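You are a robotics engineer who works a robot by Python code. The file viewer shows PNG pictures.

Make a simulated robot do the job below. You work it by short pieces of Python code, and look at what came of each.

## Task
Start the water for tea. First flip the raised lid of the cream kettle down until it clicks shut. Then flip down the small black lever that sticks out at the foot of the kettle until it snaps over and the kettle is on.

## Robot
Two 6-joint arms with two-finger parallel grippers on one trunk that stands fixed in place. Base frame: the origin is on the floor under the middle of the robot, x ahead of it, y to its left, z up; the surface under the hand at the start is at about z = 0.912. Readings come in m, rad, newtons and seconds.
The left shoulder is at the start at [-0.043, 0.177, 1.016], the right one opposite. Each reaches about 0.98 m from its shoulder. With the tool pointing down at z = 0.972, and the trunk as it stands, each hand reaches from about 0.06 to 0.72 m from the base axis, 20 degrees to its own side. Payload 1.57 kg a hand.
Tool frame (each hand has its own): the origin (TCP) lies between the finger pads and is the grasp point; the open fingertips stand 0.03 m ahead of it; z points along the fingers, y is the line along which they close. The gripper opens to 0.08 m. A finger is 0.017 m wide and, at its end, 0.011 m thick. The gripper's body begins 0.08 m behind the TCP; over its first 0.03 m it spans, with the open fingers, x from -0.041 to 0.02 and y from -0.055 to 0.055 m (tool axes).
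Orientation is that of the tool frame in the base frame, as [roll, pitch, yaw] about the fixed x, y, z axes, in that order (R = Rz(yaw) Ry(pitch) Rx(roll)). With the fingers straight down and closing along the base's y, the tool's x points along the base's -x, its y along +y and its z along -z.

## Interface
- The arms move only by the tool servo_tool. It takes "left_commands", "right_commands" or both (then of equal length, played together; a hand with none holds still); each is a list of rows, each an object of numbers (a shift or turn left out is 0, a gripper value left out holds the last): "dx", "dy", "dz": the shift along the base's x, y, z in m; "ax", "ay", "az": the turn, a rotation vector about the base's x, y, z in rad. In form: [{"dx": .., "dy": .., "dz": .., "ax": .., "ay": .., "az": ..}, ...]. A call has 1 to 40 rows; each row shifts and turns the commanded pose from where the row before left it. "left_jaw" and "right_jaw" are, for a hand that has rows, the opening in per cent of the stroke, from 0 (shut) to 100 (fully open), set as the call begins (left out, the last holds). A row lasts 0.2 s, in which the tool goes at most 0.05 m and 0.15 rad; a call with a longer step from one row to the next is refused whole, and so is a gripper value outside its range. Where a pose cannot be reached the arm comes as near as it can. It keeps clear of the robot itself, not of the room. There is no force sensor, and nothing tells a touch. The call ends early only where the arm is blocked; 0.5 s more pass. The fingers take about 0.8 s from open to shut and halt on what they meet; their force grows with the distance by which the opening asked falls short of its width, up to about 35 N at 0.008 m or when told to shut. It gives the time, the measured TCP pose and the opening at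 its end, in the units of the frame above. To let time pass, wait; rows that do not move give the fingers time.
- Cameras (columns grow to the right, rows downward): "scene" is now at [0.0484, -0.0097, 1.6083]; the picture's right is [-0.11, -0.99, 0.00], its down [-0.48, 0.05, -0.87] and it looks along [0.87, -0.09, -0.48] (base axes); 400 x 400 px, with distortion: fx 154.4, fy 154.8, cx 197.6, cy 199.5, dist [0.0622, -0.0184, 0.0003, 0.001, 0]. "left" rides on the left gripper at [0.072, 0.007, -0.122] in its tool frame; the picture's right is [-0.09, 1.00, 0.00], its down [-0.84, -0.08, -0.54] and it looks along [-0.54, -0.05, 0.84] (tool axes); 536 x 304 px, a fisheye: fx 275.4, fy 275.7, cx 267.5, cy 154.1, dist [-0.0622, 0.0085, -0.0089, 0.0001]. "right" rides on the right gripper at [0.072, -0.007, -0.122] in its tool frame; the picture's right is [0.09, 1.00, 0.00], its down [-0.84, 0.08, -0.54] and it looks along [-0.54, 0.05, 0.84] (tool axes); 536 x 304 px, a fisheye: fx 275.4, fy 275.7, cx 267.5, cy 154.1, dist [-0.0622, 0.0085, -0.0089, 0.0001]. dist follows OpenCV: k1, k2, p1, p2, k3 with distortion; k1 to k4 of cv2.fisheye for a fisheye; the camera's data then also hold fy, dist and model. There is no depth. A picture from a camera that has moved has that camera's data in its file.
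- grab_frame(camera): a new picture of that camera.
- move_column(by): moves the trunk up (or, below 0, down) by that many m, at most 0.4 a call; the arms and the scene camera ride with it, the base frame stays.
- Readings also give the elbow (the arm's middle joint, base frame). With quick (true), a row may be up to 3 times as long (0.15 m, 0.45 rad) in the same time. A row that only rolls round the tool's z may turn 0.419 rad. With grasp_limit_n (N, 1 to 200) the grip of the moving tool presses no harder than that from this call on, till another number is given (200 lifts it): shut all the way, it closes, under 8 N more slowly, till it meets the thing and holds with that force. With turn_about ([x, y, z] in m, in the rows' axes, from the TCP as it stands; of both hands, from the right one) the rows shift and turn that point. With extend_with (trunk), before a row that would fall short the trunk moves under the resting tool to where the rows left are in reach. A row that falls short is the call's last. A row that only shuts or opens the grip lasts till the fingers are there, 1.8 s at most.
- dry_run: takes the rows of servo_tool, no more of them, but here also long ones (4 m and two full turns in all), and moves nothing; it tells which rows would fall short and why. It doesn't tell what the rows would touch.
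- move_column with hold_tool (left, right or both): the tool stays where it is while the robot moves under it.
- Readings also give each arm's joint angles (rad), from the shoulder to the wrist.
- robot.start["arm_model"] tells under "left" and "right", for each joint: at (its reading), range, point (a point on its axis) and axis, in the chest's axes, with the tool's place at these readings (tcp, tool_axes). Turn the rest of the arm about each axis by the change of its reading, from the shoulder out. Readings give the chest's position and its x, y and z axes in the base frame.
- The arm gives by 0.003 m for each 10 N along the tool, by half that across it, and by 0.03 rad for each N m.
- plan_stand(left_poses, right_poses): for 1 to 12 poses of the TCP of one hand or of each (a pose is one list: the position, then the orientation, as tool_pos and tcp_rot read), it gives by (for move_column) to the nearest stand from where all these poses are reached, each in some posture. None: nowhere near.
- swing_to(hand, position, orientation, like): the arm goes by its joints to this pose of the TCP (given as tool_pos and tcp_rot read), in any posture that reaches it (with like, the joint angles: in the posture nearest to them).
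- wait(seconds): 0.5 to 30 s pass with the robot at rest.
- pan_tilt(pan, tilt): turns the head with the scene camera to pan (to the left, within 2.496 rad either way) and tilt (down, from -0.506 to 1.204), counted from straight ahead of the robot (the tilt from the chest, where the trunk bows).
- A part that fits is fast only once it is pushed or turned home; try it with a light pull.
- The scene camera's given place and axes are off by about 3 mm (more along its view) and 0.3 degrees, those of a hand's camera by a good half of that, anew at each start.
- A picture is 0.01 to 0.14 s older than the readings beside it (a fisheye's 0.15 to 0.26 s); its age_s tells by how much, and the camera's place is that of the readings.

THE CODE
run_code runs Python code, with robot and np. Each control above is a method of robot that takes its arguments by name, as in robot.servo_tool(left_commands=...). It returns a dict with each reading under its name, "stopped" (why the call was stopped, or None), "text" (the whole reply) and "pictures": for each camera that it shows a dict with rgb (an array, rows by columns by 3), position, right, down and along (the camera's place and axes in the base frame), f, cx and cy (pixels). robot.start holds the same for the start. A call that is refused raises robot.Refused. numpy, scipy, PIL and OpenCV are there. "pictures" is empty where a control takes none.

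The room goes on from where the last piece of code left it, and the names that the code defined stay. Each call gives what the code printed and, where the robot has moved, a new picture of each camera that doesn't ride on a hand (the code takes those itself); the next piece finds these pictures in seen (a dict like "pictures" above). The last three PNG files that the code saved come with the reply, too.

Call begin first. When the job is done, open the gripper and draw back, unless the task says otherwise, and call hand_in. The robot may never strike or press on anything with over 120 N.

Request:
begin()

```text
The code runs in /workdir/runs/start0.
time: 0.0
left_tool_pos: [0.2736, 0.0877, 1.3669]
left_tcp_rot: [3.141, 0.002, 3.141]
left_opening: 0.08
left_joint angles: [-0.346, -0.054, 0.0, 0.604, -0.04, 1.459, 0.347]
left_elbow: [-0.0189, 0.1818, 1.355]
right_tool_pos: [0.3905, -0.1391, 1.3134]
right_tcp_rot: [-3.139, -0.001, 3.141]
right_opening: 0.0799
right_joint angles: [-0.099, 0.138, 0.0, 0.778, -0.012, 1.452, 0.101]
right_elbow: [0.0458, -0.1721, 1.3509]
trunk travel left (down, up): [-0.297, 0.031]
chest position: [-0.0725, -0.0008, 1.021]
chest axes: [[0.9929, -0.0002, -0.1187], [0.0002, 1.0, 0.0], [0.1187, 0.0, 0.9929]]
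head pan, tilt: [-0.106, 0.506]
at 0 s; pictures: scene
```

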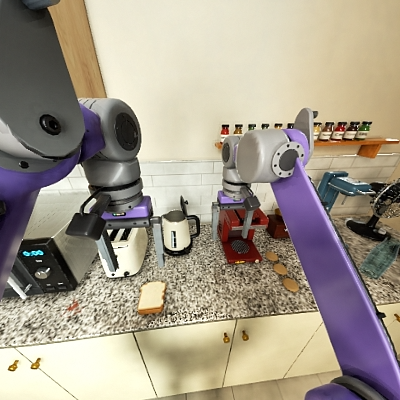

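```python
from PIL import Image
import cv2
print(robot.start.keys())
print(robot.start['arm_model'])
def save(p,name,s=2):
    im=Image.fromarray(p['rgb']); im=im.resize((im.width*s,im.height*s),Image.LANCZOS); im.save(name)
P={}
for c in ['scene','left','right']:
    r=robot.grab_frame(camera=c)
    p=r['pictures'][c]; P[c]=p
    print({k:v for k,v in p.items() if k!='rgb'})
    save(p,c+'.png',3 if c=='scene' else 2)
```

```text
dict_keys(['stopped', 'text', 'time', 'left_tool_pos', 'left_tcp_rot', 'left_opening', 'left_joint angles', 'left_elbow', 'right_tool_pos', 'right_tcp_rot', 'right_opening', 'right_joint angles', 'right_elbow', 'trunk travel left (down, up)', 'chest position', 'chest axes', 'head pan, tilt', 'pictures', 'arm_model'])
{'left': {'at': [-0.34575, -0.05411, 0.0, 0.60319, -0.04032, 1.45892, 0.34767], 'range': [[-2.25147, 2.25147], [-0.90757, 1.46608], [0.0, 0.0], [0.48869, 2.9147], [-2.86234, 2.86234], [-2.00713, 2.00713], [-3.00197, 3.00197]], 'point': [[0.03, 0.1766, -0.1619], [0.03, 0.1766, 0.0], [0.0248, 0.1784, 0.1028], [0.0126, 0.1828, 0.3427], [0.1816, 0.122, 0.6036], [0.2757, 0.0881, 0.6036], [0.2834, 0.0881, 0.5391]], 'axis': [[0.0, 0.0, 1.0], [0.0, 0.0, 0.0], [0.0, 0.0, 0.0], [0.0, 0.0, 0.0], [-0.9409, 0.3388, 0.0], [0.3385, 0.9401, 0.0404], [-0.1186, 0.0, 0.993]], 'slides': [False, False, False, False, False, False, False], 'tcp': [0.3018, 0.0881, 0.3852], 'tool_axes': [[-0.993, 0.0002, -0.1186], [0.0002, 1.0, 0.0], [0.1186, 0.0, -0.993]]}, 'right': {'at': [-0.10018, 0.13788, 0.0, 0.77824, -0.01187, 1.45211, 0.10123], 'range': [[-2.25147, 2.25147], [-0.90757, 1.46608], [0.0, 0.0], [0.48869, 2.9147], [-2.86234, 2.86234], [-2.00713, 2.00713], [-3.00197, 3.00197]], 'point': [[0.03, -0.1766, -0.1619], [0.03, -0.1766, 0.0], [0.0441, -0.1751,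 0.102], [0.0769, -0.1718, 0.3399], [0.2982, -0.1496, 0.5655], [0.3977, -0.1396, 0.5655], [0.4055, -0.1396, 0.501]], 'axis': [[0.0, 0.0, -1.0], [0.0, 0.0, 0.0], [0.0, 0.0, 0.0], [0.0, 0.0, 0.0], [0.995, 0.1001, 0.0], [-0.1001, 0.9949, -0.0119], [0.119, 0.0001, -0.9929]], 'slides': [False, False, False, False, False, False, False], 'tcp': [0.4239, -0.1396, 0.3471], 'tool_axes': [[-0.9929, 0.0002, -0.119], [0.0002, 1.0, 0.0001], [0.119, 0.0001, -0.9929]]}}
{'position': array([ 0.0484, -0.0097,  1.6083]), 'right': array([-0.1059, -0.9944,  0.    ]), 'down': array([-0.4815,  0.0513, -0.8749]), 'along': array([ 0.87  , -0.0926, -0.4842]), 'f': 154.4, 'cx': 197.6, 'cy': 199.5, 'fy': 154.8, 'dist': array([ 0.0622, -0.0184,  0.0003,  0.001 ,  0.    ]), 'model': 'radial', 'age_s': 0.032}
{'position': array([0.2007, 0.0956, 1.4871]), 'right': array([ 9.290e-02,  9.957e-01, -7.000e-04]), 'down': array([ 0.8364, -0.0776,  0.5425]), 'along': array([ 0.5401, -0.0511, -0.84  ]), 'f': 275.4, 'cx': 267.5, 'cy': 154.1, 'fy': 275.7, 'dist': array([-0.0622,  0.0085, -0.0089,  0.0001]), 'model': 'fisheye', 'age_s': 0.224}
{'position': array([ 0.3177, -0.1488,  1.4369]), 'right': array([-9.130e-02,  9.958e-01,  4.000e-04]), 'down': array([0.8376, 0.0766, 0.5408]), 'along': array([ 0.5385,  0.0498, -0.8412]), 'f': 275.4, 'cx': 267.5, 'cy': 154.1, 'fy': 275.7, 'dist': array([-0.0622,  0.0085, -0.0089,  0.0001]), 'model': 'fisheye', 'age_s': 0.221}
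at 0 s; pictures: scene.png, left.png, right.png
```

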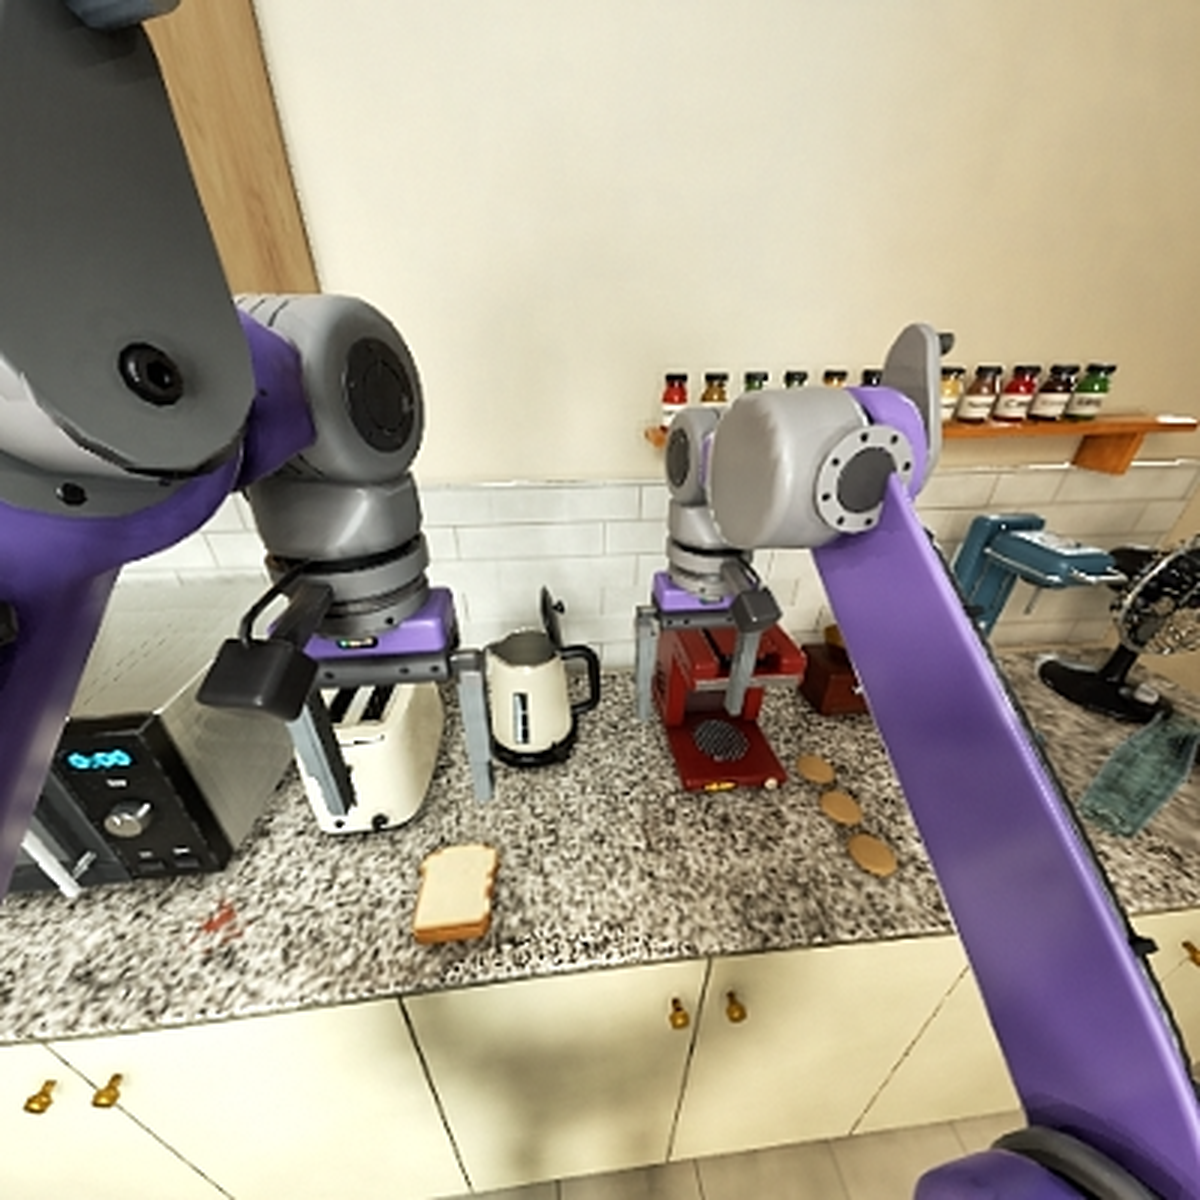

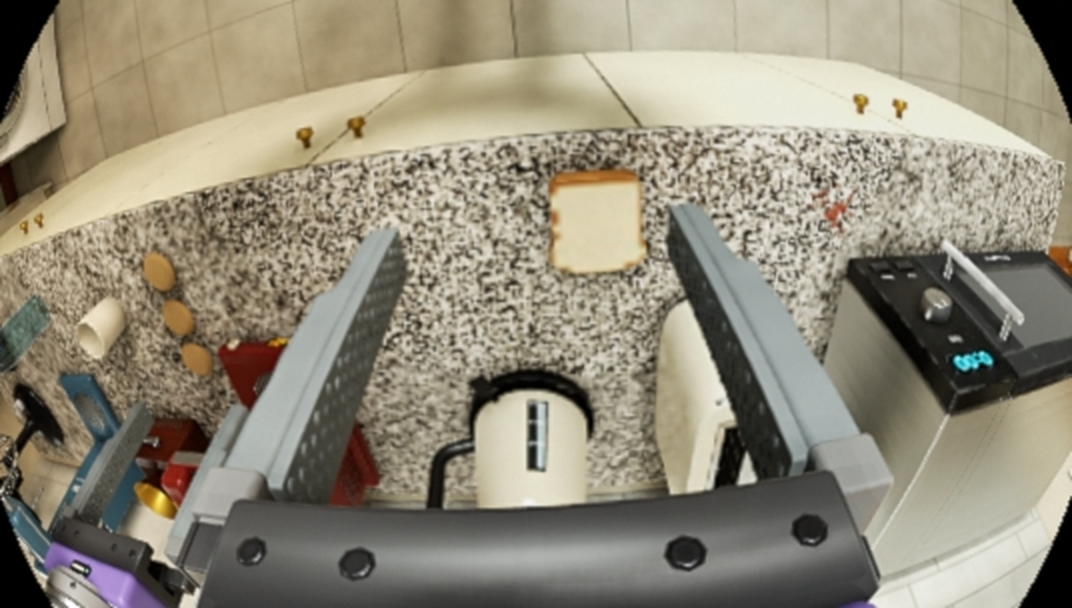

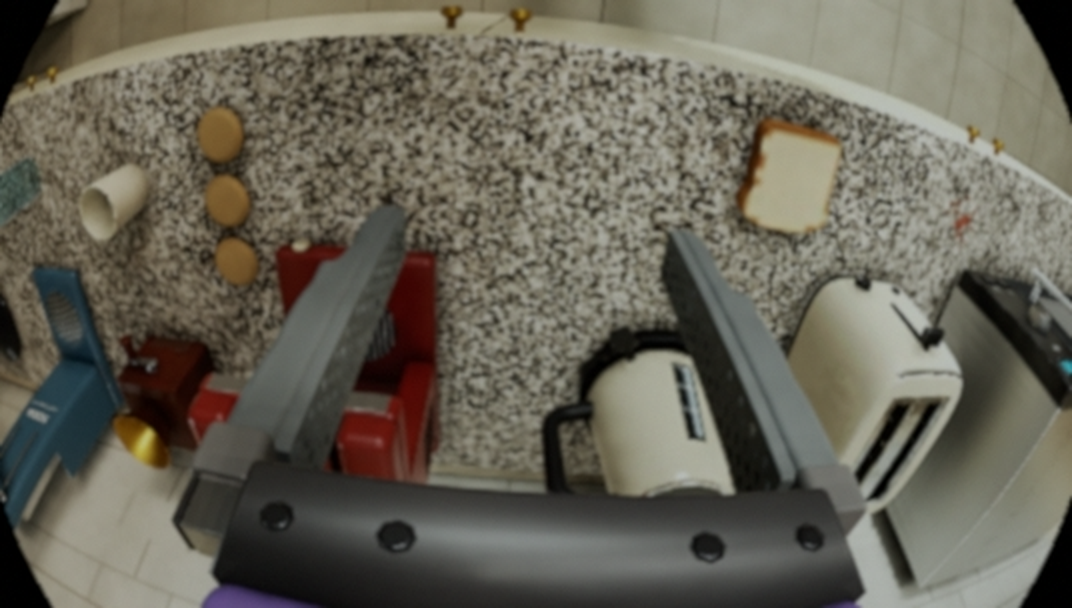

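```python
from scipy.spatial.transform import Rotation as Rot
def Kmat(p): return np.array([[p['f'],0,p['cx']],[0,p['fy'],p['cy']],[0,0,1.]])
def Rm(p):
    R=np.stack([p['right'],p['down'],p['along']],1); u,s,v=np.linalg.svd(R); return u@v
def ray(p,u,v):
    pt=np.array([[[u,v]]],float)
    if p['model']=='fisheye': n=cv2.fisheye.undistortPoints(pt,Kmat(p),np.array(p['dist'],float))
    else: n=cv2.undistortPointsIter(pt,Kmat(p),np.array(p['dist'],float),None,None,(3,100,1e-9))
    d=Rm(p)@np.array([n[0,0,0],n[0,0,1],1]); return np.array(p['position']),d/np.linalg.norm(d)
def proj(p,X):
    X=np.atleast_2d(np.array(X,float)); c=(X-p['position'])@Rm(p)
    if p['model']=='fisheye': o,_=cv2.fisheye.projectPoints(c.reshape(-1,1,3),np.zeros(3),np.zeros(3),Kmat(p),np.array(p['dist'],float))
    else: o,_=cv2.projectPoints(c.reshape(-1,1,3),np.zeros(3),np.zeros(3),Kmat(p),np.array(p['dist'],float))
    return o.reshape(-1,2)
def onz(p,u,v,z):
    o,d=ray(p,u,v); return o+d*(z-o[2])/d[2]
def tri(obs):
    A=np.zeros((3,3));b=np.zeros(3)
    for p,u,v in obs:
        o,d=ray(p,u,v); M=np.eye(3)-np.outer(d,d); A+=M;b+=M@o
    X=np.linalg.solve(A,b)
    return X,[np.round(proj(p,X)[0]-[u,v],1) for p,u,v in obs]
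def crop(p,name,u0,v0,u1,v1,s=8,grid=10):
    from PIL import ImageDraw
    im=Image.fromarray(p['rgb']).crop((u0,v0,u1,v1)); im=im.resize((im.width*s,im.height*s),Image.BICUBIC)
    d=ImageDraw.Draw(im)
    for u in range((u0//grid+1)*grid,u1,grid):
        x=(u-u0+.5)*s; d.line([(x,0),(x,8)],fill=(255,0,0)); d.text((x+2,8),str(u),fill=(255,0,0))
    for v in range((v0//grid+1)*grid,v1,grid):
        y=(v-v0+.5)*s; d.line([(0,y),(8,y)],fill=(255,0,0)); d.text((10,y-4),str(v),fill=(255,0,0))
    im.save(name)
crop(P['scene'],'a.png',145,185,225,270,10)
crop(P['left'],'b.png',200,170,320,265,8)
crop(P['right'],'c.png',260,150,380,260,8)
print(tri([(P['left'],240,193),(P['right'],311,170)]))
print(onz(P['scene'],177,255,.912),onz(P['left'],266,186,.912))
```

```text
(array([ 0.66384858, -0.01983424,  0.94569504]), [array([0.1, 0.4]), array([-0.1, -0.5])])
[0.67260328 0.04046633 0.912     ] [0.67216234 0.04709571 0.912     ]
at 0 s; pictures: a.png, b.png, c.png
```

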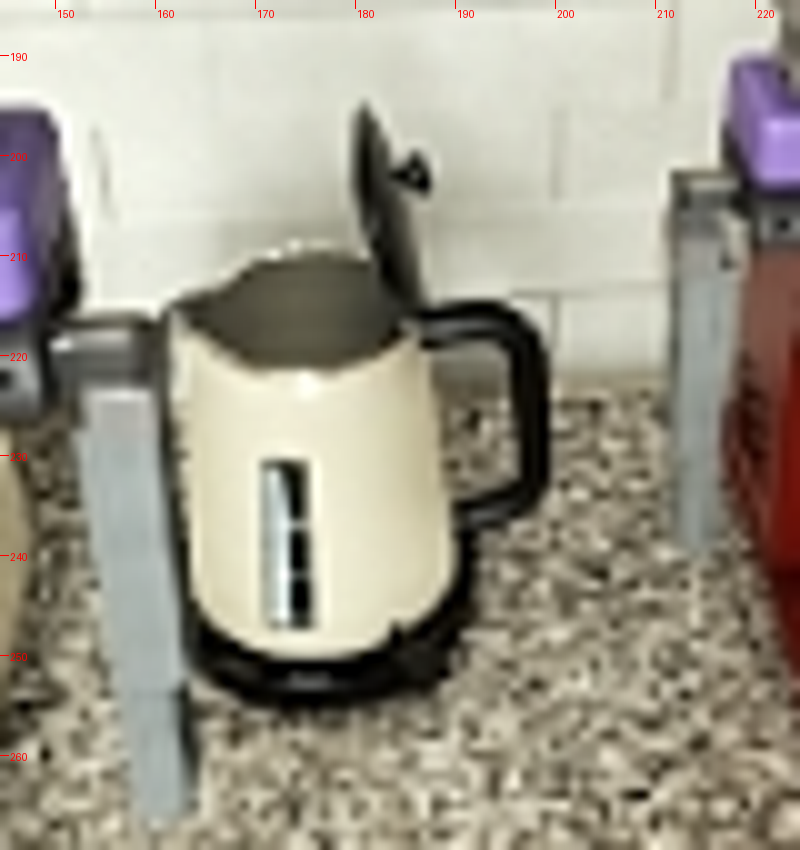

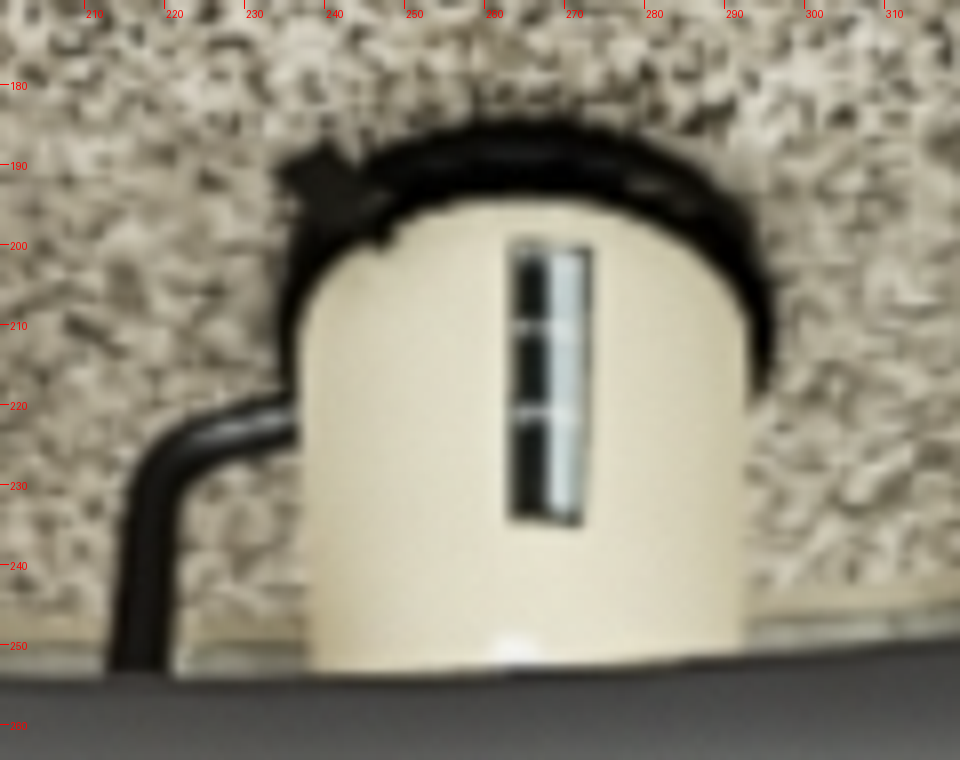

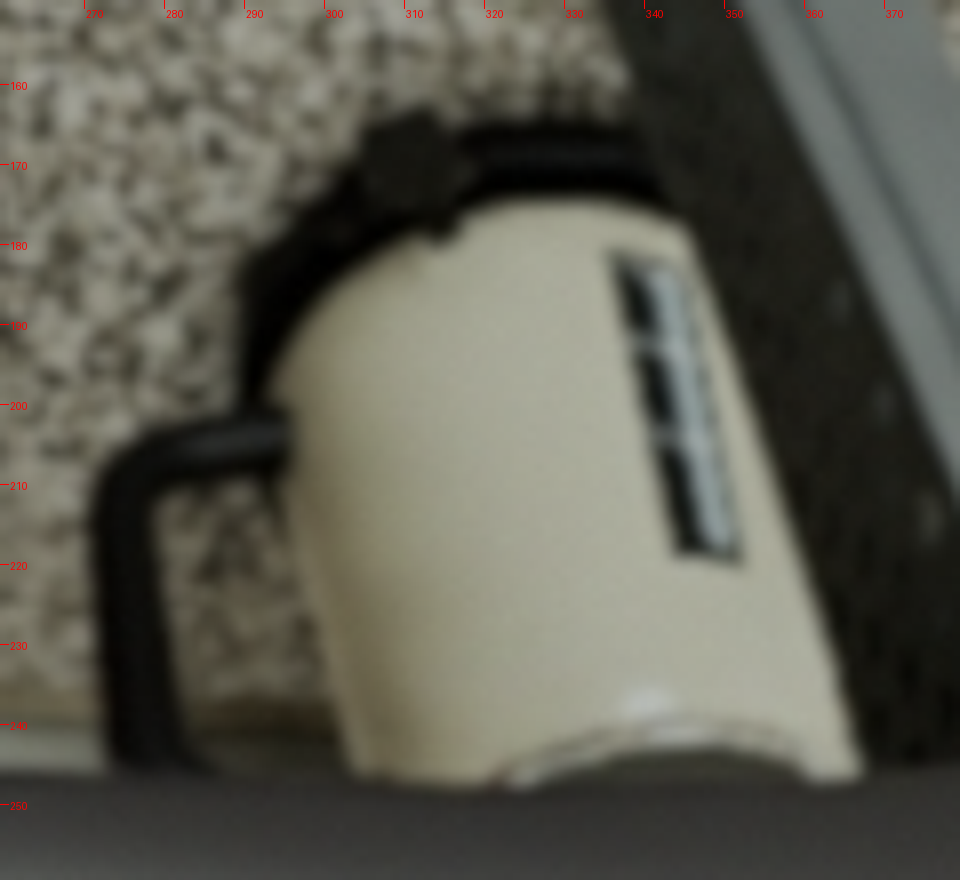

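```python
S=dict(robot.start)
def upd(r):
    for k,v in r.items():
        if k not in('pictures',): S[k]=v
    return r
def pose(h): return np.array(S[h+'_tool_pos']),Rot.from_euler('xyz',S[h+'_tcp_rot'])
def rows_to(p0,R0,p1,R1,step=0.03,astep=0.1):
    dp=np.array(p1)-p0; rv=(R1*R0.inv()).as_rotvec()
    n=max(1,int(np.ceil(max(np.linalg.norm(dp)/step,np.linalg.norm(rv)/astep))))
    return [dict(zip(['dx','dy','dz','ax','ay','az'],map(float,np.r_[dp,rv]/n))) for _ in range(n)]
CMD={h:pose(h) for h in['left','right']}
def show(h):
    print(h,'t',S['time'],'pos',S[h+'_tool_pos'],'rot',S[h+'_tcp_rot'],'open',S[h+'_opening'],'q',S[h+'_joint angles'],'elbow',S[h+'_elbow'],'stopped',S['stopped'])
def move(h,p,R=None,step=0.03,astep=0.1,dry=False,**kw):
    p0,R0=pose(h)
    if R is None: R=R0
    rows=rows_to(p0,R0,p,R,step,astep)
    if dry:
        print(robot.dry_run(**{h+'_commands':rows})['text']); return
    for i in range(0,len(rows),40):
        r=upd(robot.servo_tool(**{h+'_commands':rows[i:i+40]},**kw))
        if r['stopped']: print(r['text']); break
    show(h); return r
def grab(c):
    return robot.grab_frame(camera=c)['pictures'][c]
Rdown=Rot.from_matrix(np.diag([-1,1,-1.]))
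def Rp(pitch,yaw=0,roll=0): return Rot.from_euler('z',yaw,degrees=True)*Rot.from_euler('y',-pitch,degrees=True)*Rdown*Rot.from_euler('z',roll,degrees=True)
move('left',[0.48,0.09,1.33],Rp(30),dry=True)
r=move('left',[0.48,0.09,1.33],Rp(30))
print(r['text'])
L1=grab('left'); save(L1,'left.png')
```

```text
every row is in reach
left t 1.9 pos [0.4791, 0.09, 1.3297] rot [3.138, 0.52, 3.136] open 0.08 q [-0.244, 0.058, 0.0, 0.862, -0.18, 0.953, 0.298] elbow [0.0174, 0.1725, 1.3537] stopped None
time: 1.9
left_tool_pos: [0.4791, 0.09, 1.3297]
left_tcp_rot: [3.138, 0.52, 3.136]
left_opening: 0.08
left_joint angles: [-0.244, 0.058, 0.0, 0.862, -0.18, 0.953, 0.298]
left_elbow: [0.0174, 0.1725, 1.3537]
right_tool_pos: [0.3906, -0.1391, 1.3134]
right_tcp_rot: [-3.139, -0.001, 3.141]
right_opening: 0.0799
right_joint angles: [-0.099, 0.138, 0.0, 0.778, -0.012, 1.452, 0.101]
right_elbow: [0.0458, -0.1721, 1.3509]
left joints allow a turn about the tool's z of: [3.316, -2.618]
trunk travel left (down, up): [-0.297, 0.031]
chest position: [-0.0724, -0.0008, 1.021]
chest axes: [[0.9929, 0.0, -0.1187], [0.0, 1.0, 0.0], [0.1187, 0.0, 0.9929]]
head pan, tilt: [-0.106, 0.506]
at 2 s; pictures: scene, left.png
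```

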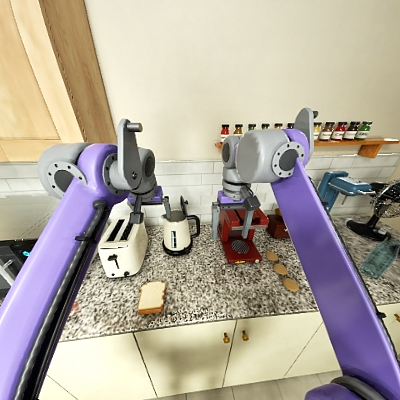

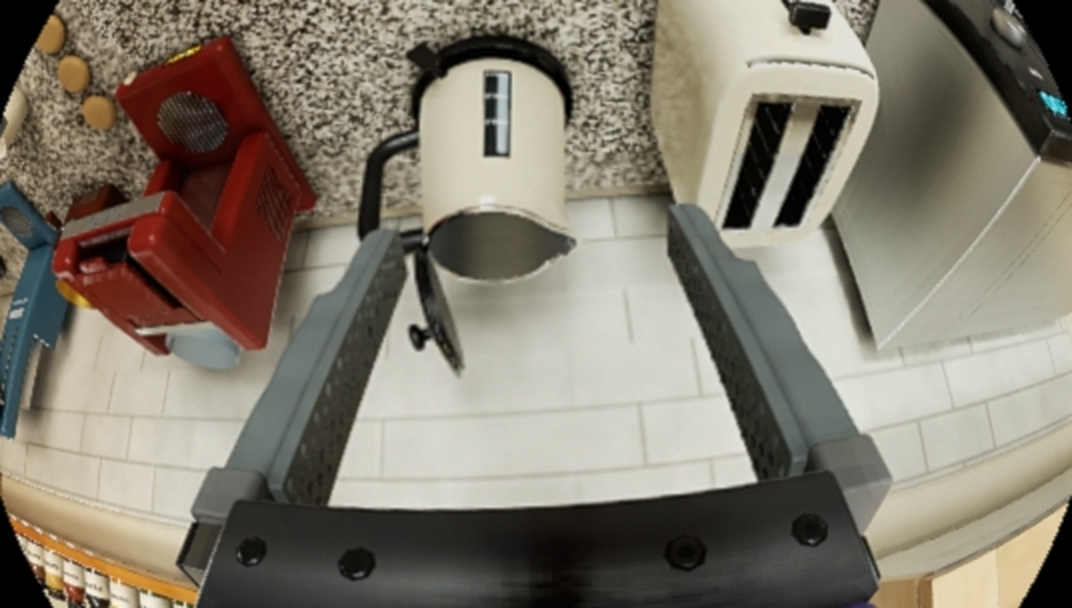

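```python
Sc1=seen['scene']
crop(L1,'a.png',170,10,300,200,6)
r=move('left',[0.62,0.07,1.29],Rp(15))
robot.wait(seconds=0.5)
L2=grab('left'); save(L2,'left.png')
```

```text
left t 3.4 pos [0.5527, 0.0811, 1.3063] rot [3.141, 0.384, -3.138] open 0.08 q [-0.211, 0.579, 0.0, 0.581, -0.117, 1.082, 0.244] elbow [0.1736, 0.1374, 1.2812] stopped None
at 4 s; pictures: scene, a.png, left.png
```

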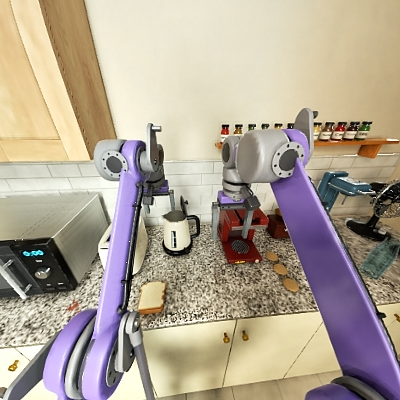

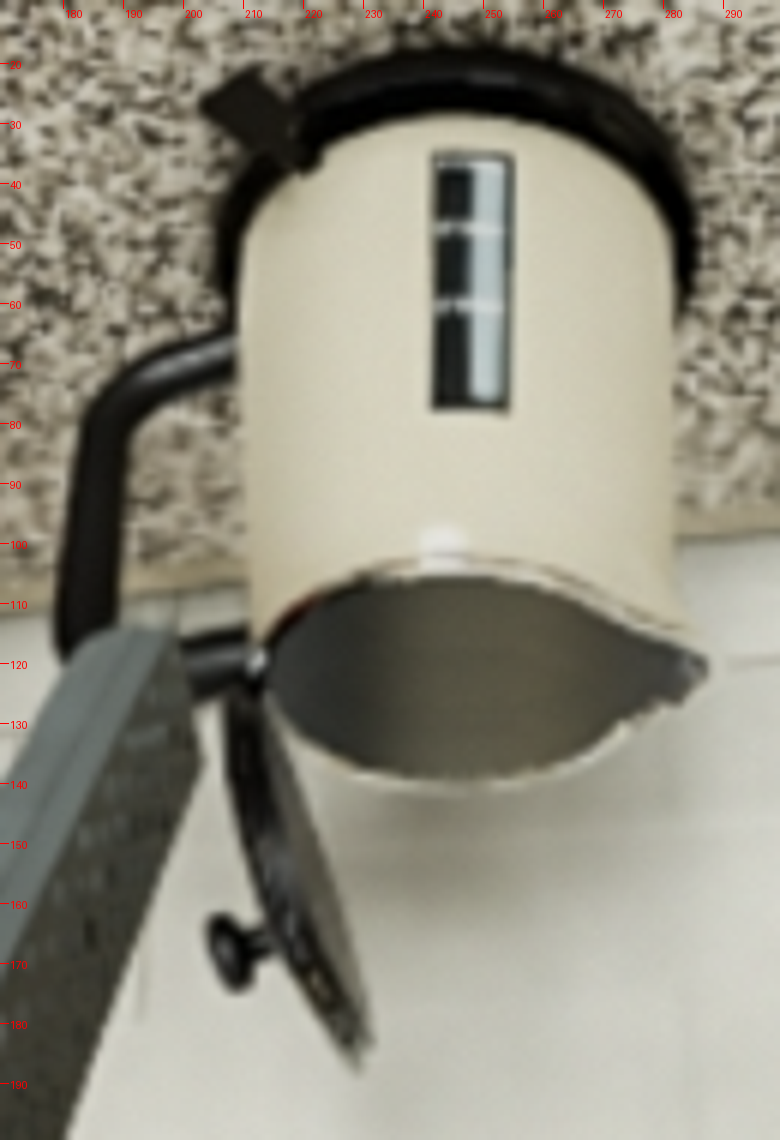

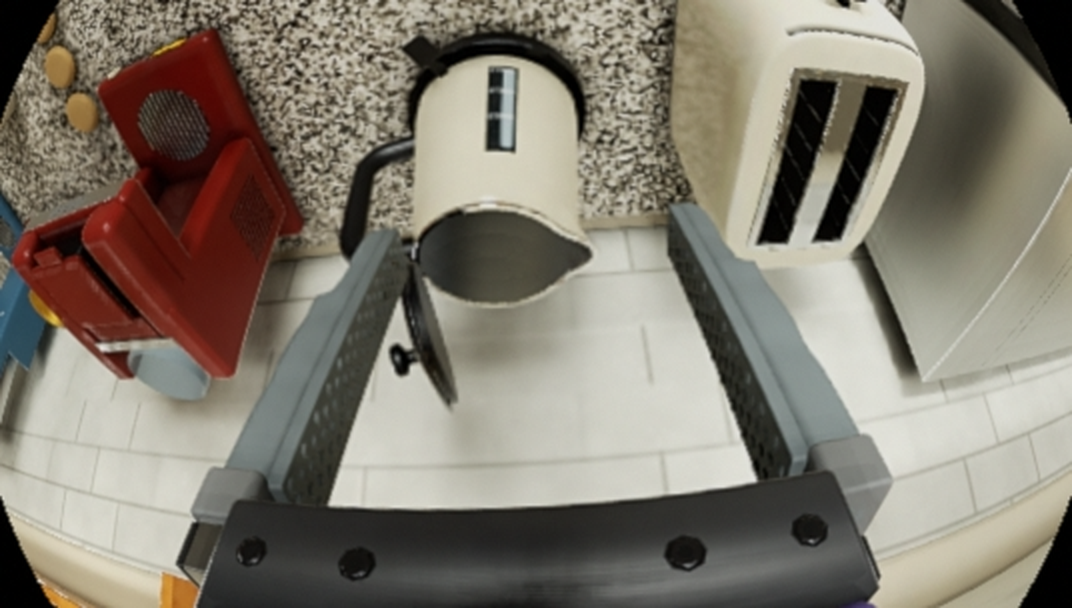

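```python
print(r['text'])
Sc2=seen['scene']
crop(L2,'a.png',170,10,310,215,6)
crop(Sc2,'b.png',150,188,210,262,14)
```

```text
time: 3.4
left_tool_pos: [0.5527, 0.0811, 1.3063]
left_tcp_rot: [3.141, 0.384, -3.138]
left_opening: 0.08
left_joint angles: [-0.211, 0.579, 0.0, 0.581, -0.117, 1.082, 0.244]
left_elbow: [0.1736, 0.1374, 1.2812]
left hand out of reach, approached as far as the arm can: row 3 (row 3: the arm can't take that pose from this posture; short by 0.01 m and 0.017 rad)
right_tool_pos: [0.3906, -0.1393, 1.3134]
right_tcp_rot: [-3.139, -0.001, 3.141]
right_opening: 0.0799
right_joint angles: [-0.099, 0.138, 0.0, 0.778, -0.012, 1.452, 0.101]
right_elbow: [0.0458, -0.1721, 1.3509]
left joints allow a turn about the tool's z of: [3.142, -2.618]
trunk travel left (down, up): [-0.297, 0.031]
chest position: [-0.0723, -0.0009, 1.021]
chest axes: [[0.9929, 0.0, -0.1188], [0.0, 1.0, 0.0001], [0.1188, -0.0001, 0.9929]]
head pan, tilt: [-0.106, 0.506]
at 4 s; pictures: a.png, b.png
```

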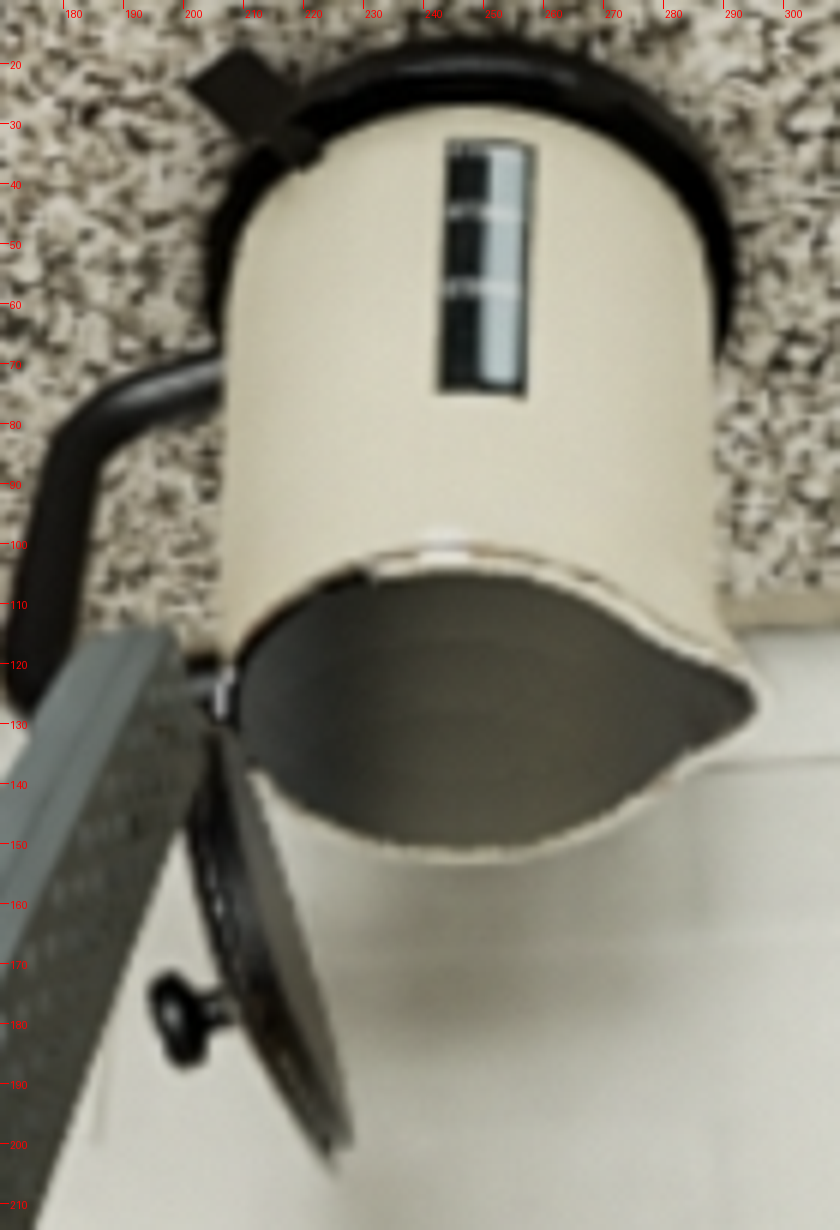

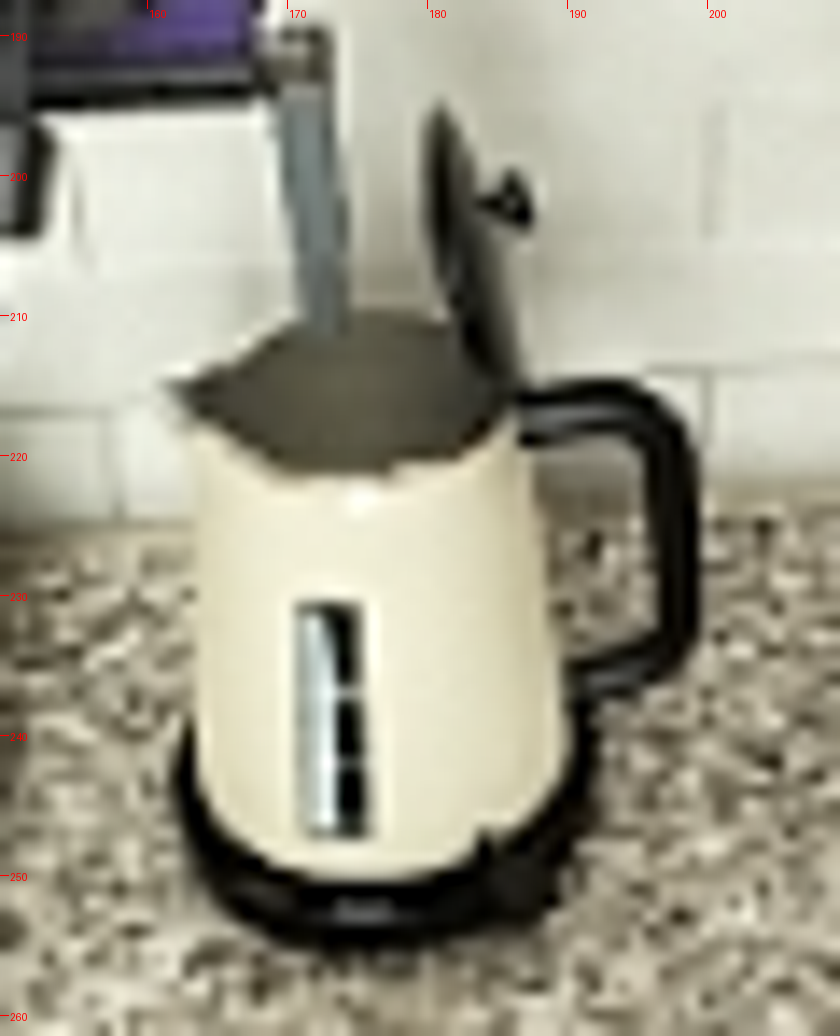

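```python
def move(h,p,R=None,step=0.03,astep=0.1,dry=False,**kw):
    p0,R0=pose(h)
    if R is None: R=R0
    rows=rows_to(p0,R0,p,R,step,astep)
    if dry:
        print(robot.dry_run(**{h+'_commands':rows})['text']); return
    for i in range(0,len(rows),40):
        r=upd(robot.servo_tool(**{h+'_commands':rows[i:i+40]},**kw))
        if r['stopped'] or 'short' in r['text'] or 'block' in r['text']: print(r['text']); break
    show(h); return r
move('right',[0.53,-0.16,1.30],Rp(28,15))
robot.wait(seconds=0.5)
R1=grab('right'); save(R1,'right.png')
move('left',[0.53,0.08,1.15],Rp(45))
robot.wait(seconds=0.5)
L3=grab('left'); save(L3,'left.png')
```

```text
right t 5.7 pos [0.5303, -0.1586, 1.303] rot [-3.141, 0.489, -2.879] open 0.0799 q [0.023, 0.187, 0.0, 0.908, 0.164, 0.986, -0.344] elbow [0.0607, -0.1792, 1.3448] stopped None
left t 8.1 pos [0.5311, 0.0779, 1.1515] rot [-3.139, 0.785, 3.14] open 0.08 q [-0.251, -0.068, 0.0, 1.585, -0.302, 0.705, 0.387] elbow [-0.0259, 0.184, 1.3596] stopped None
at 9 s; pictures: scene, right.png, left.png
```

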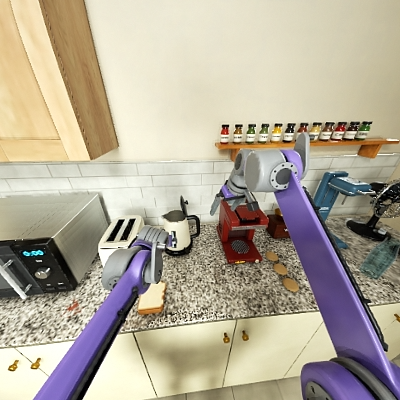

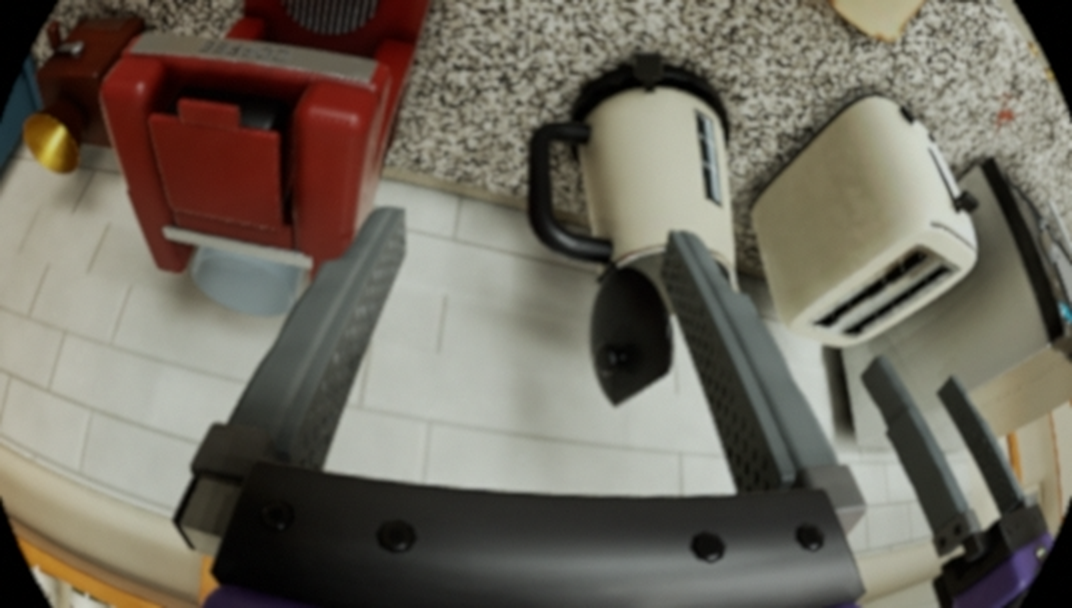

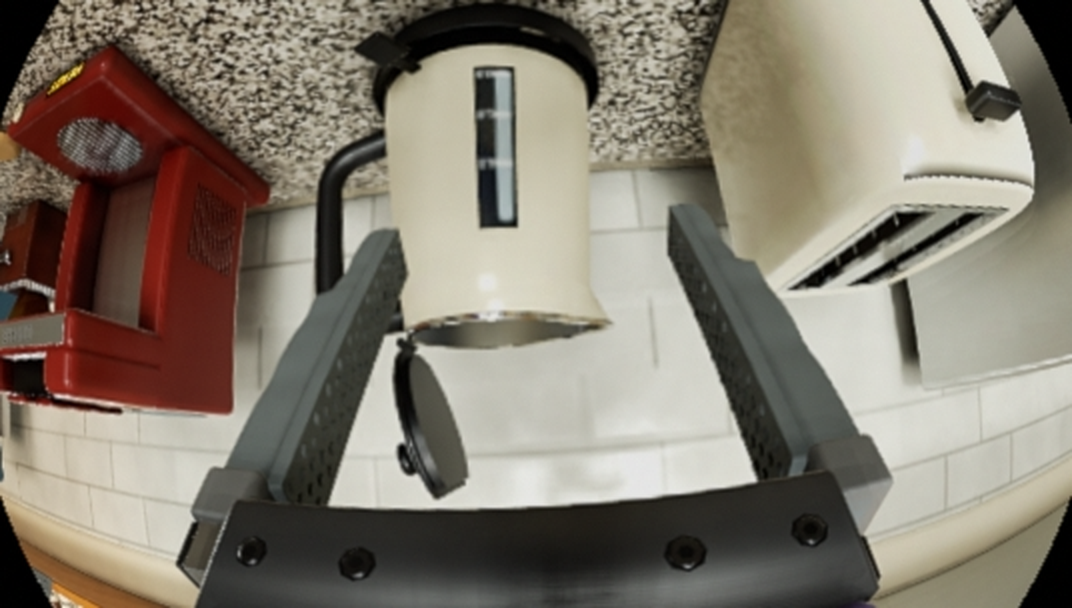

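```python
crop(L3,'a.png',180,135,320,260,8)
crop(L3,'b.png',165,0,305,70,8)
crop(R1,'c.png',255,15,385,215,6)
```

```text
at 9 s; pictures: a.png, b.png, c.png
```

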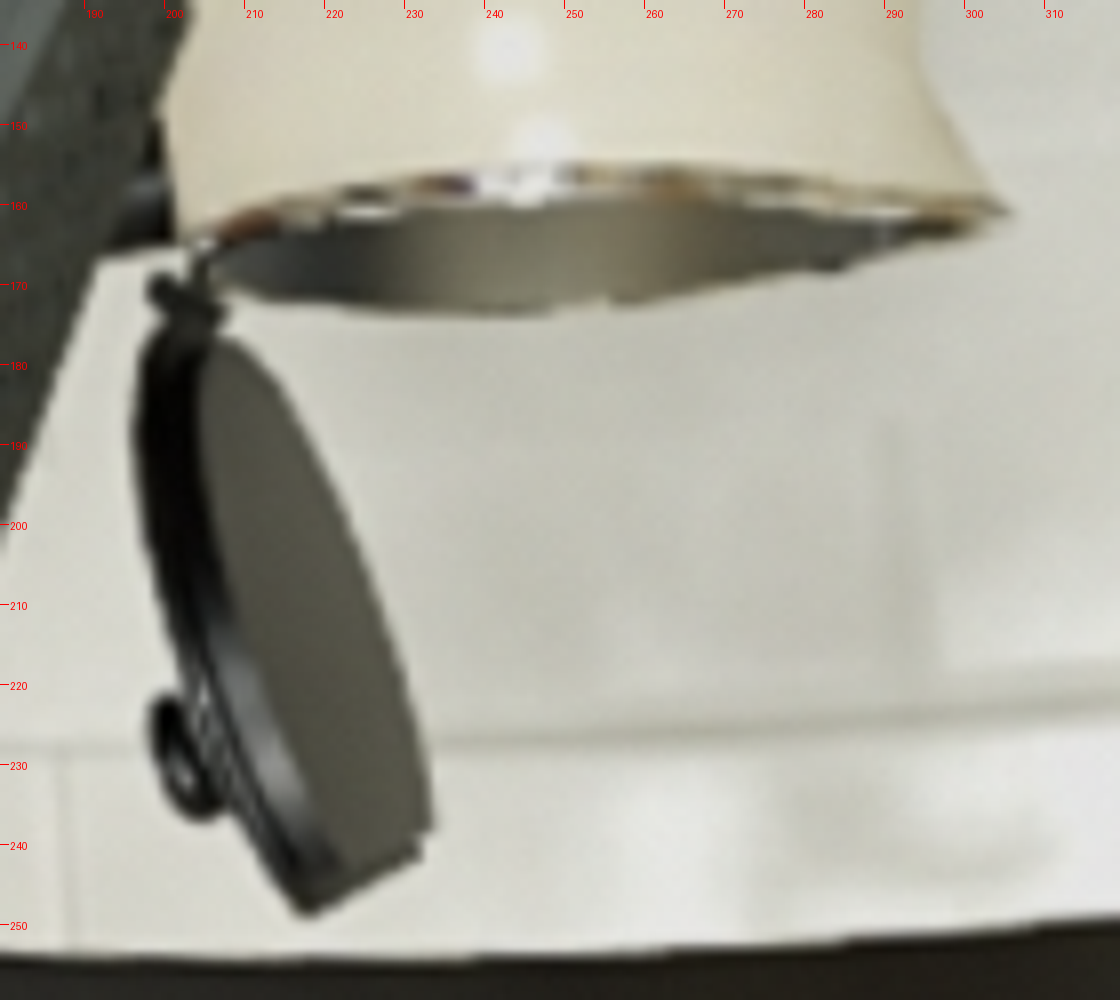

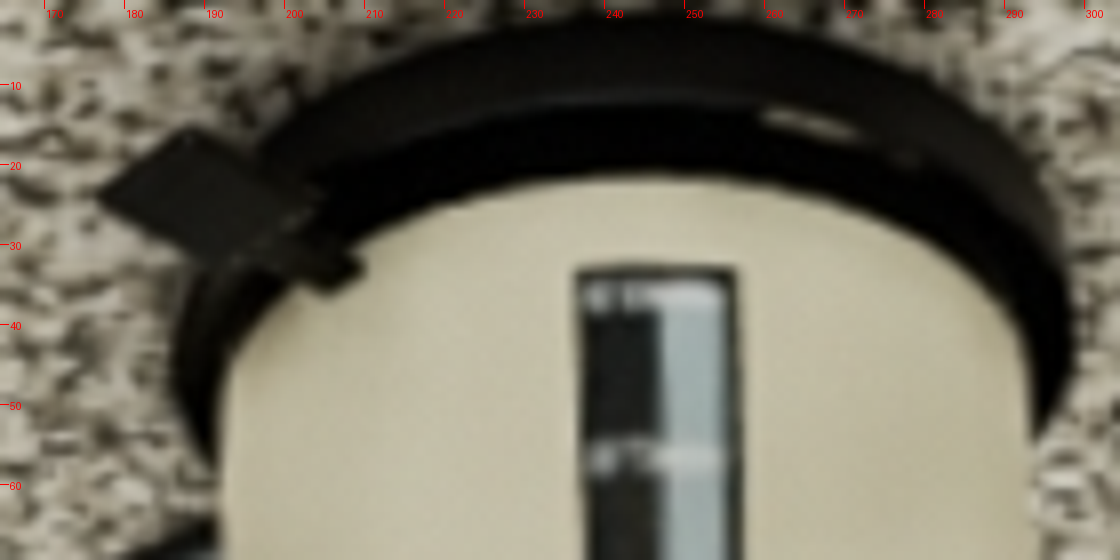

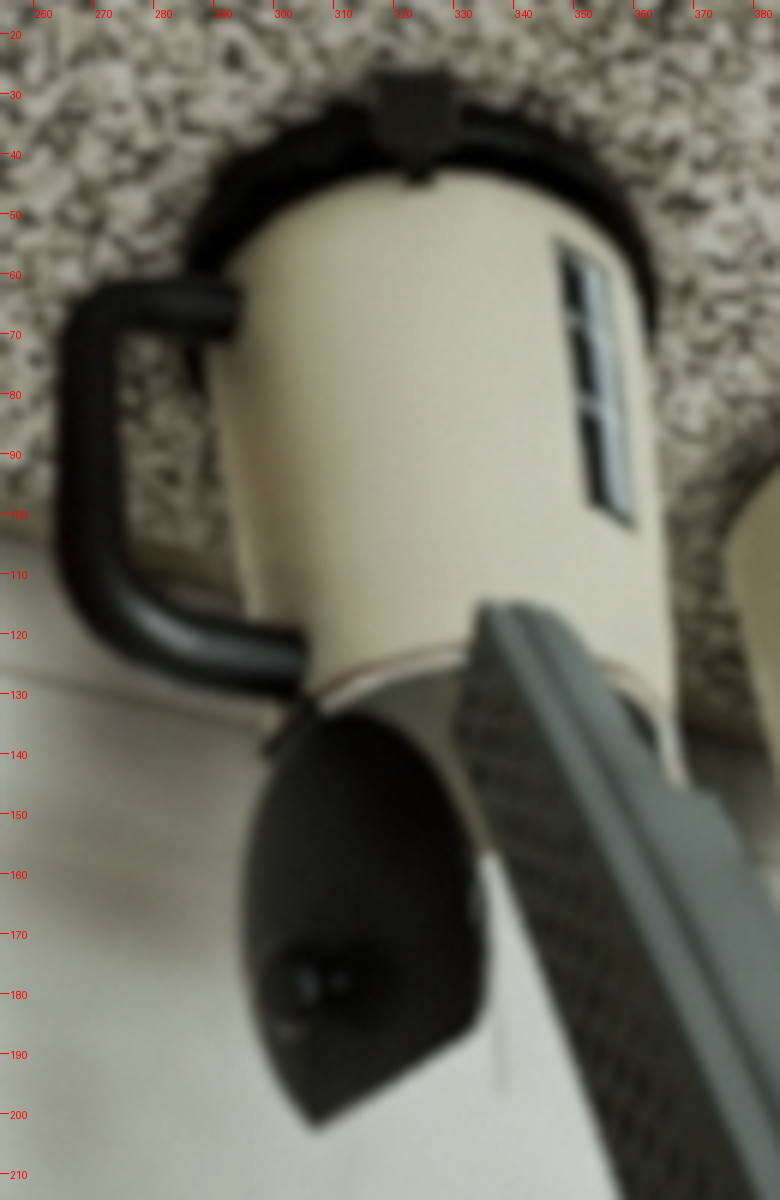

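```python
np.set_printoptions(precision=4,suppress=True)
F={}
for n,o in dict(
 lidnear=[(L3,218,249),(R1,334.5,186)],
 lidfar=[(L3,232,241.5),(R1,307,202.5)],
 hnear=[(L3,199.5,170),(R1,306,131.5)],
 hfar=[(L3,206.5,174),(R1,299,140)],
 knob=[(L3,202.5,229),(L2,199,179.5),(L1,208,168),(R1,308,178),(Sc2,186.3,201.7)],
 spout=[(L3,306,161),(L2,296,127),(L1,288,121),(Sc2,161.5,215)],
 levA=[(L3,176.5,24),(L2,200.5,24),(L1,202.5,27),(R1,316,26.5)],
 levB=[(L3,188,15),(L2,209.5,17),(L1,211,20.5),(R1,329.5,26)],
 levroot=[(L3,206,35.5),(L2,220.5,37.5),(R1,324,45.5)],
 win=[(L3,256.5,33),(L2,258.5,33.3),(L1,255,35),(R1,355.5,59)]).items():
    F[n],e=tri(o); print(n,F[n],e)
zr=F['spout'][2]
pts=[onz(L2,u,v,zr) for u,v in [(246,101),(246,153.5),(220,108),(220,146),(270,107),(270,148),(207,124)]]
pts=np.array(pts);print(pts)
def circ(pts):
    A=np.c_[2*pts[:,:2],np.ones(len(pts))];s=np.linalg.lstsq(A,(pts[:,:2]**2).sum(1),rcond=None)[0];return s[:2],np.sqrt(s[2]+s[0]**2+s[1]**2)
print(circ(pts))
pts=np.array([onz(L3,u,v,.912) for u,v in [(245,1.5),(210,10),(280,10),(228,4),(263,3.5)]]);print(pts,circ(pts))
```

```text
lidnear [0.7158 0.0027 1.2275] [array([0.1, 0.1]), array([-0. , -0.1])]
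lidfar [0.7998 0.0027 1.2259] [array([-0.4, -0.5]), array([0.3, 0.5])]
hnear [ 0.7454 -0.0252  1.1249] [array([0.2, 0.3]), array([-0.1, -0.2])]
hfar [ 0.7737 -0.0241  1.1257] [array([-0.2, -0.2]), array([0.1, 0.2])]
knob [ 0.7502 -0.0244  1.2071] [array([1.4, 2.1]), array([ 0.5, -0. ]), array([-0.7, -2.1]), array([-1.7,  0.8]), array([-0.1,  0.2])]
spout [0.7667 0.1151 1.12  ] [array([-2.5,  0.9]), array([0.7, 2.7]), array([ 0.4, -1.3]), array([-0.4,  0.6])]
levA [ 0.6579 -0.0357  0.9454] [array([0.9, 0.8]), array([0.3, 1.9]), array([-1. , -1.9]), array([ 0.4, -0.3])]
levB [ 0.6447 -0.0151  0.947 ] [array([0.8, 1.6]), array([0.7, 1.3]), array([-1. , -1.9]), array([ 0. , -0.5])]
levroot [ 0.689  -0.0036  0.9497] [array([-0.1,  0.3]), array([0.2, 0.7]), array([ 0.3, -0.9])]
win [0.6862 0.0665 0.96  ] [array([0. , 0.7]), array([0.2, 1.8]), array([-0.4, -2.2]), array([0.2, 0.2])]
[[ 0.6976  0.0463  1.12  ]
 [ 0.8189  0.0289  1.12  ]
 [ 0.7059  0.0082  1.12  ]
 [ 0.7923 -0.0106  1.12  ]
 [ 0.7132  0.0779  1.12  ]
 [ 0.8086  0.0707  1.12  ]
 [ 0.7362 -0.0185  1.12  ]]
(array([0.7581, 0.0381]), np.float64(0.06044966827325489))
[[0.6682 0.0545 0.912 ]
 [0.6754 0.0035 0.912 ]
 [0.694  0.1015 0.912 ]
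 [0.6687 0.0307 0.912 ]
 [0.6765 0.0785 0.912 ]] (array([0.7521, 0.0401]), np.float64(0.08462937742975477))
at 9 s; pictures: none, as the robot has not moved
```

```python
print('knob',tri([(L3,202.5,229),(L2,199,179.5),(R1,308,178),(Sc2,186.3,201.7)]))
print('levA',tri([(L3,176.5,24),(L2,200.5,24),(R1,316,26.5)]))
print('levB',tri([(L3,188,15),(L2,209.5,17),(R1,329.5,26)]))
print('cm top back left',tri([(L3,115,205),(L2,115,187),(R1,156,137)]))
print('cm top front left',tri([(L3,28,195),(L2,46,115),(R1,188,48)]))
print('cm foot',onz(L3,55,22,.912),onz(L3,135,95,.912))
print('toaster lever',tri([(L3,497,50),(R1,483,101)]))
print('toaster top',tri([(L3,452,88),(L2,394,17),(R1,466,112)]))
print('wall',onz(L2,290,110,.912))
Ra=Rp(55,8)
def tcp_for(pt,R,off): return np.array(pt)-R.apply(off)
corner=np.array([0.0085,0.011,0.03])
H=np.array([0.728,-0.0247,1.1253])
def lidpt(a,s=0.075,n=0.007):
    a=np.radians(a); return H+s*np.array([0,np.cos(a),np.sin(a)])+n*np.array([0,-np.sin(a),np.cos(a)])
p0,R0=pose('right'); rows=[]
for a in [100,75,50,25,0]:
    p1=tcp_for(lidpt(a),Ra,corner); print(a,p1)
    rows+=rows_to(p0,R0,p1,Ra,1,3); p0,R0=p1,Ra
print(robot.dry_run(right_commands=rows)['text'])
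```

```text
knob (array([ 0.7491, -0.0246,  1.2065]), [array([1. , 1.8]), array([ 0.2, -0.8]), array([-1.5,  0.2]), array([-0.1,  0.4])])
levA (array([ 0.6563, -0.0362,  0.9452]), [array([0.2, 0.1]), array([-0.1,  1.2]), array([ 0.6, -1.1])])
levB (array([ 0.6431, -0.0156,  0.9467]), [array([0.2, 0.9]), array([0.3, 0.6]), array([ 0.2, -1.2])])
cm top back left (array([ 0.8477, -0.2537,  1.1535]), [array([-4. , -6.2]), array([-2. , -1.3]), array([ 3.7, 10.1])])
cm top front left (array([ 0.6041, -0.2276,  1.1721]), [array([-0.4,  2.2]), array([ 1.6, -5.7]), array([-3.6,  5.2])])
cm foot [ 0.5899 -0.2364  0.912 ] [ 0.8992 -0.24    0.912 ]
toaster lever (array([0.5558, 0.3128, 1.062 ]), [array([-0.9, -0.9]), array([0.4, 0.5])])
toaster top (array([0.5837, 0.2457, 1.0971]), [array([-0.6, -0.2]), array([0.3, 0.4]), array([ 0.3, -0.2])])
wall [0.9358 0.1198 0.912 ]
100 [ 0.71   -0.0583  1.2221]
75 [ 0.71   -0.0257  1.2237]
50 [0.71   0.0045 1.2114]
25 [0.71   0.0267 1.1875]
0 [0.71   0.0367 1.1565]
every row is in reach
at 9 s; pictures: scene
```

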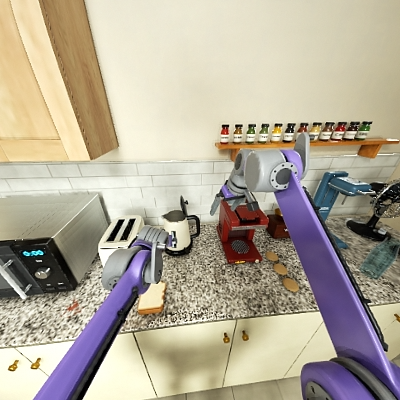

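```python
move('left',[0.52,0.175,1.18],Rp(42,-20))
move('right',[0.62,-0.085,1.26],Ra,right_jaw=0)
move('right',[0.71,-0.07,1.225],Ra,step=0.02)
robot.wait(seconds=0.5)
L4=grab('left'); save(L4,'left.png'); R2=grab('right'); save(R2,'right.png')
```

```text
left t 9.9 pos [0.5201, 0.1776, 1.1789] rot [-3.139, 0.74, 2.796] open 0.08 q [0.138, -0.087, 0.0, 1.471, 0.463, 0.827, -0.684] elbow [-0.0323, 0.1727, 1.3586] stopped None
right t 11.3 pos [0.6175, -0.0839, 1.2602] rot [3.14, 0.962, -2.999] open 0.0 q [-0.152, 0.096, 0.0, 1.311, -0.03, 0.49, 0.016] elbow [0.0285, -0.1712, 1.3518] stopped None
right t 12.8 pos [0.7091, -0.0706, 1.2251] rot [3.137, 0.961, -3.006] open 0.0 q [-0.154, 0.389, 0.0, 1.311, -0.047, 0.492, 0.037] elbow [0.1232, -0.1572, 1.3132] stopped None
at 13 s; pictures: scene, left.png, right.png
```

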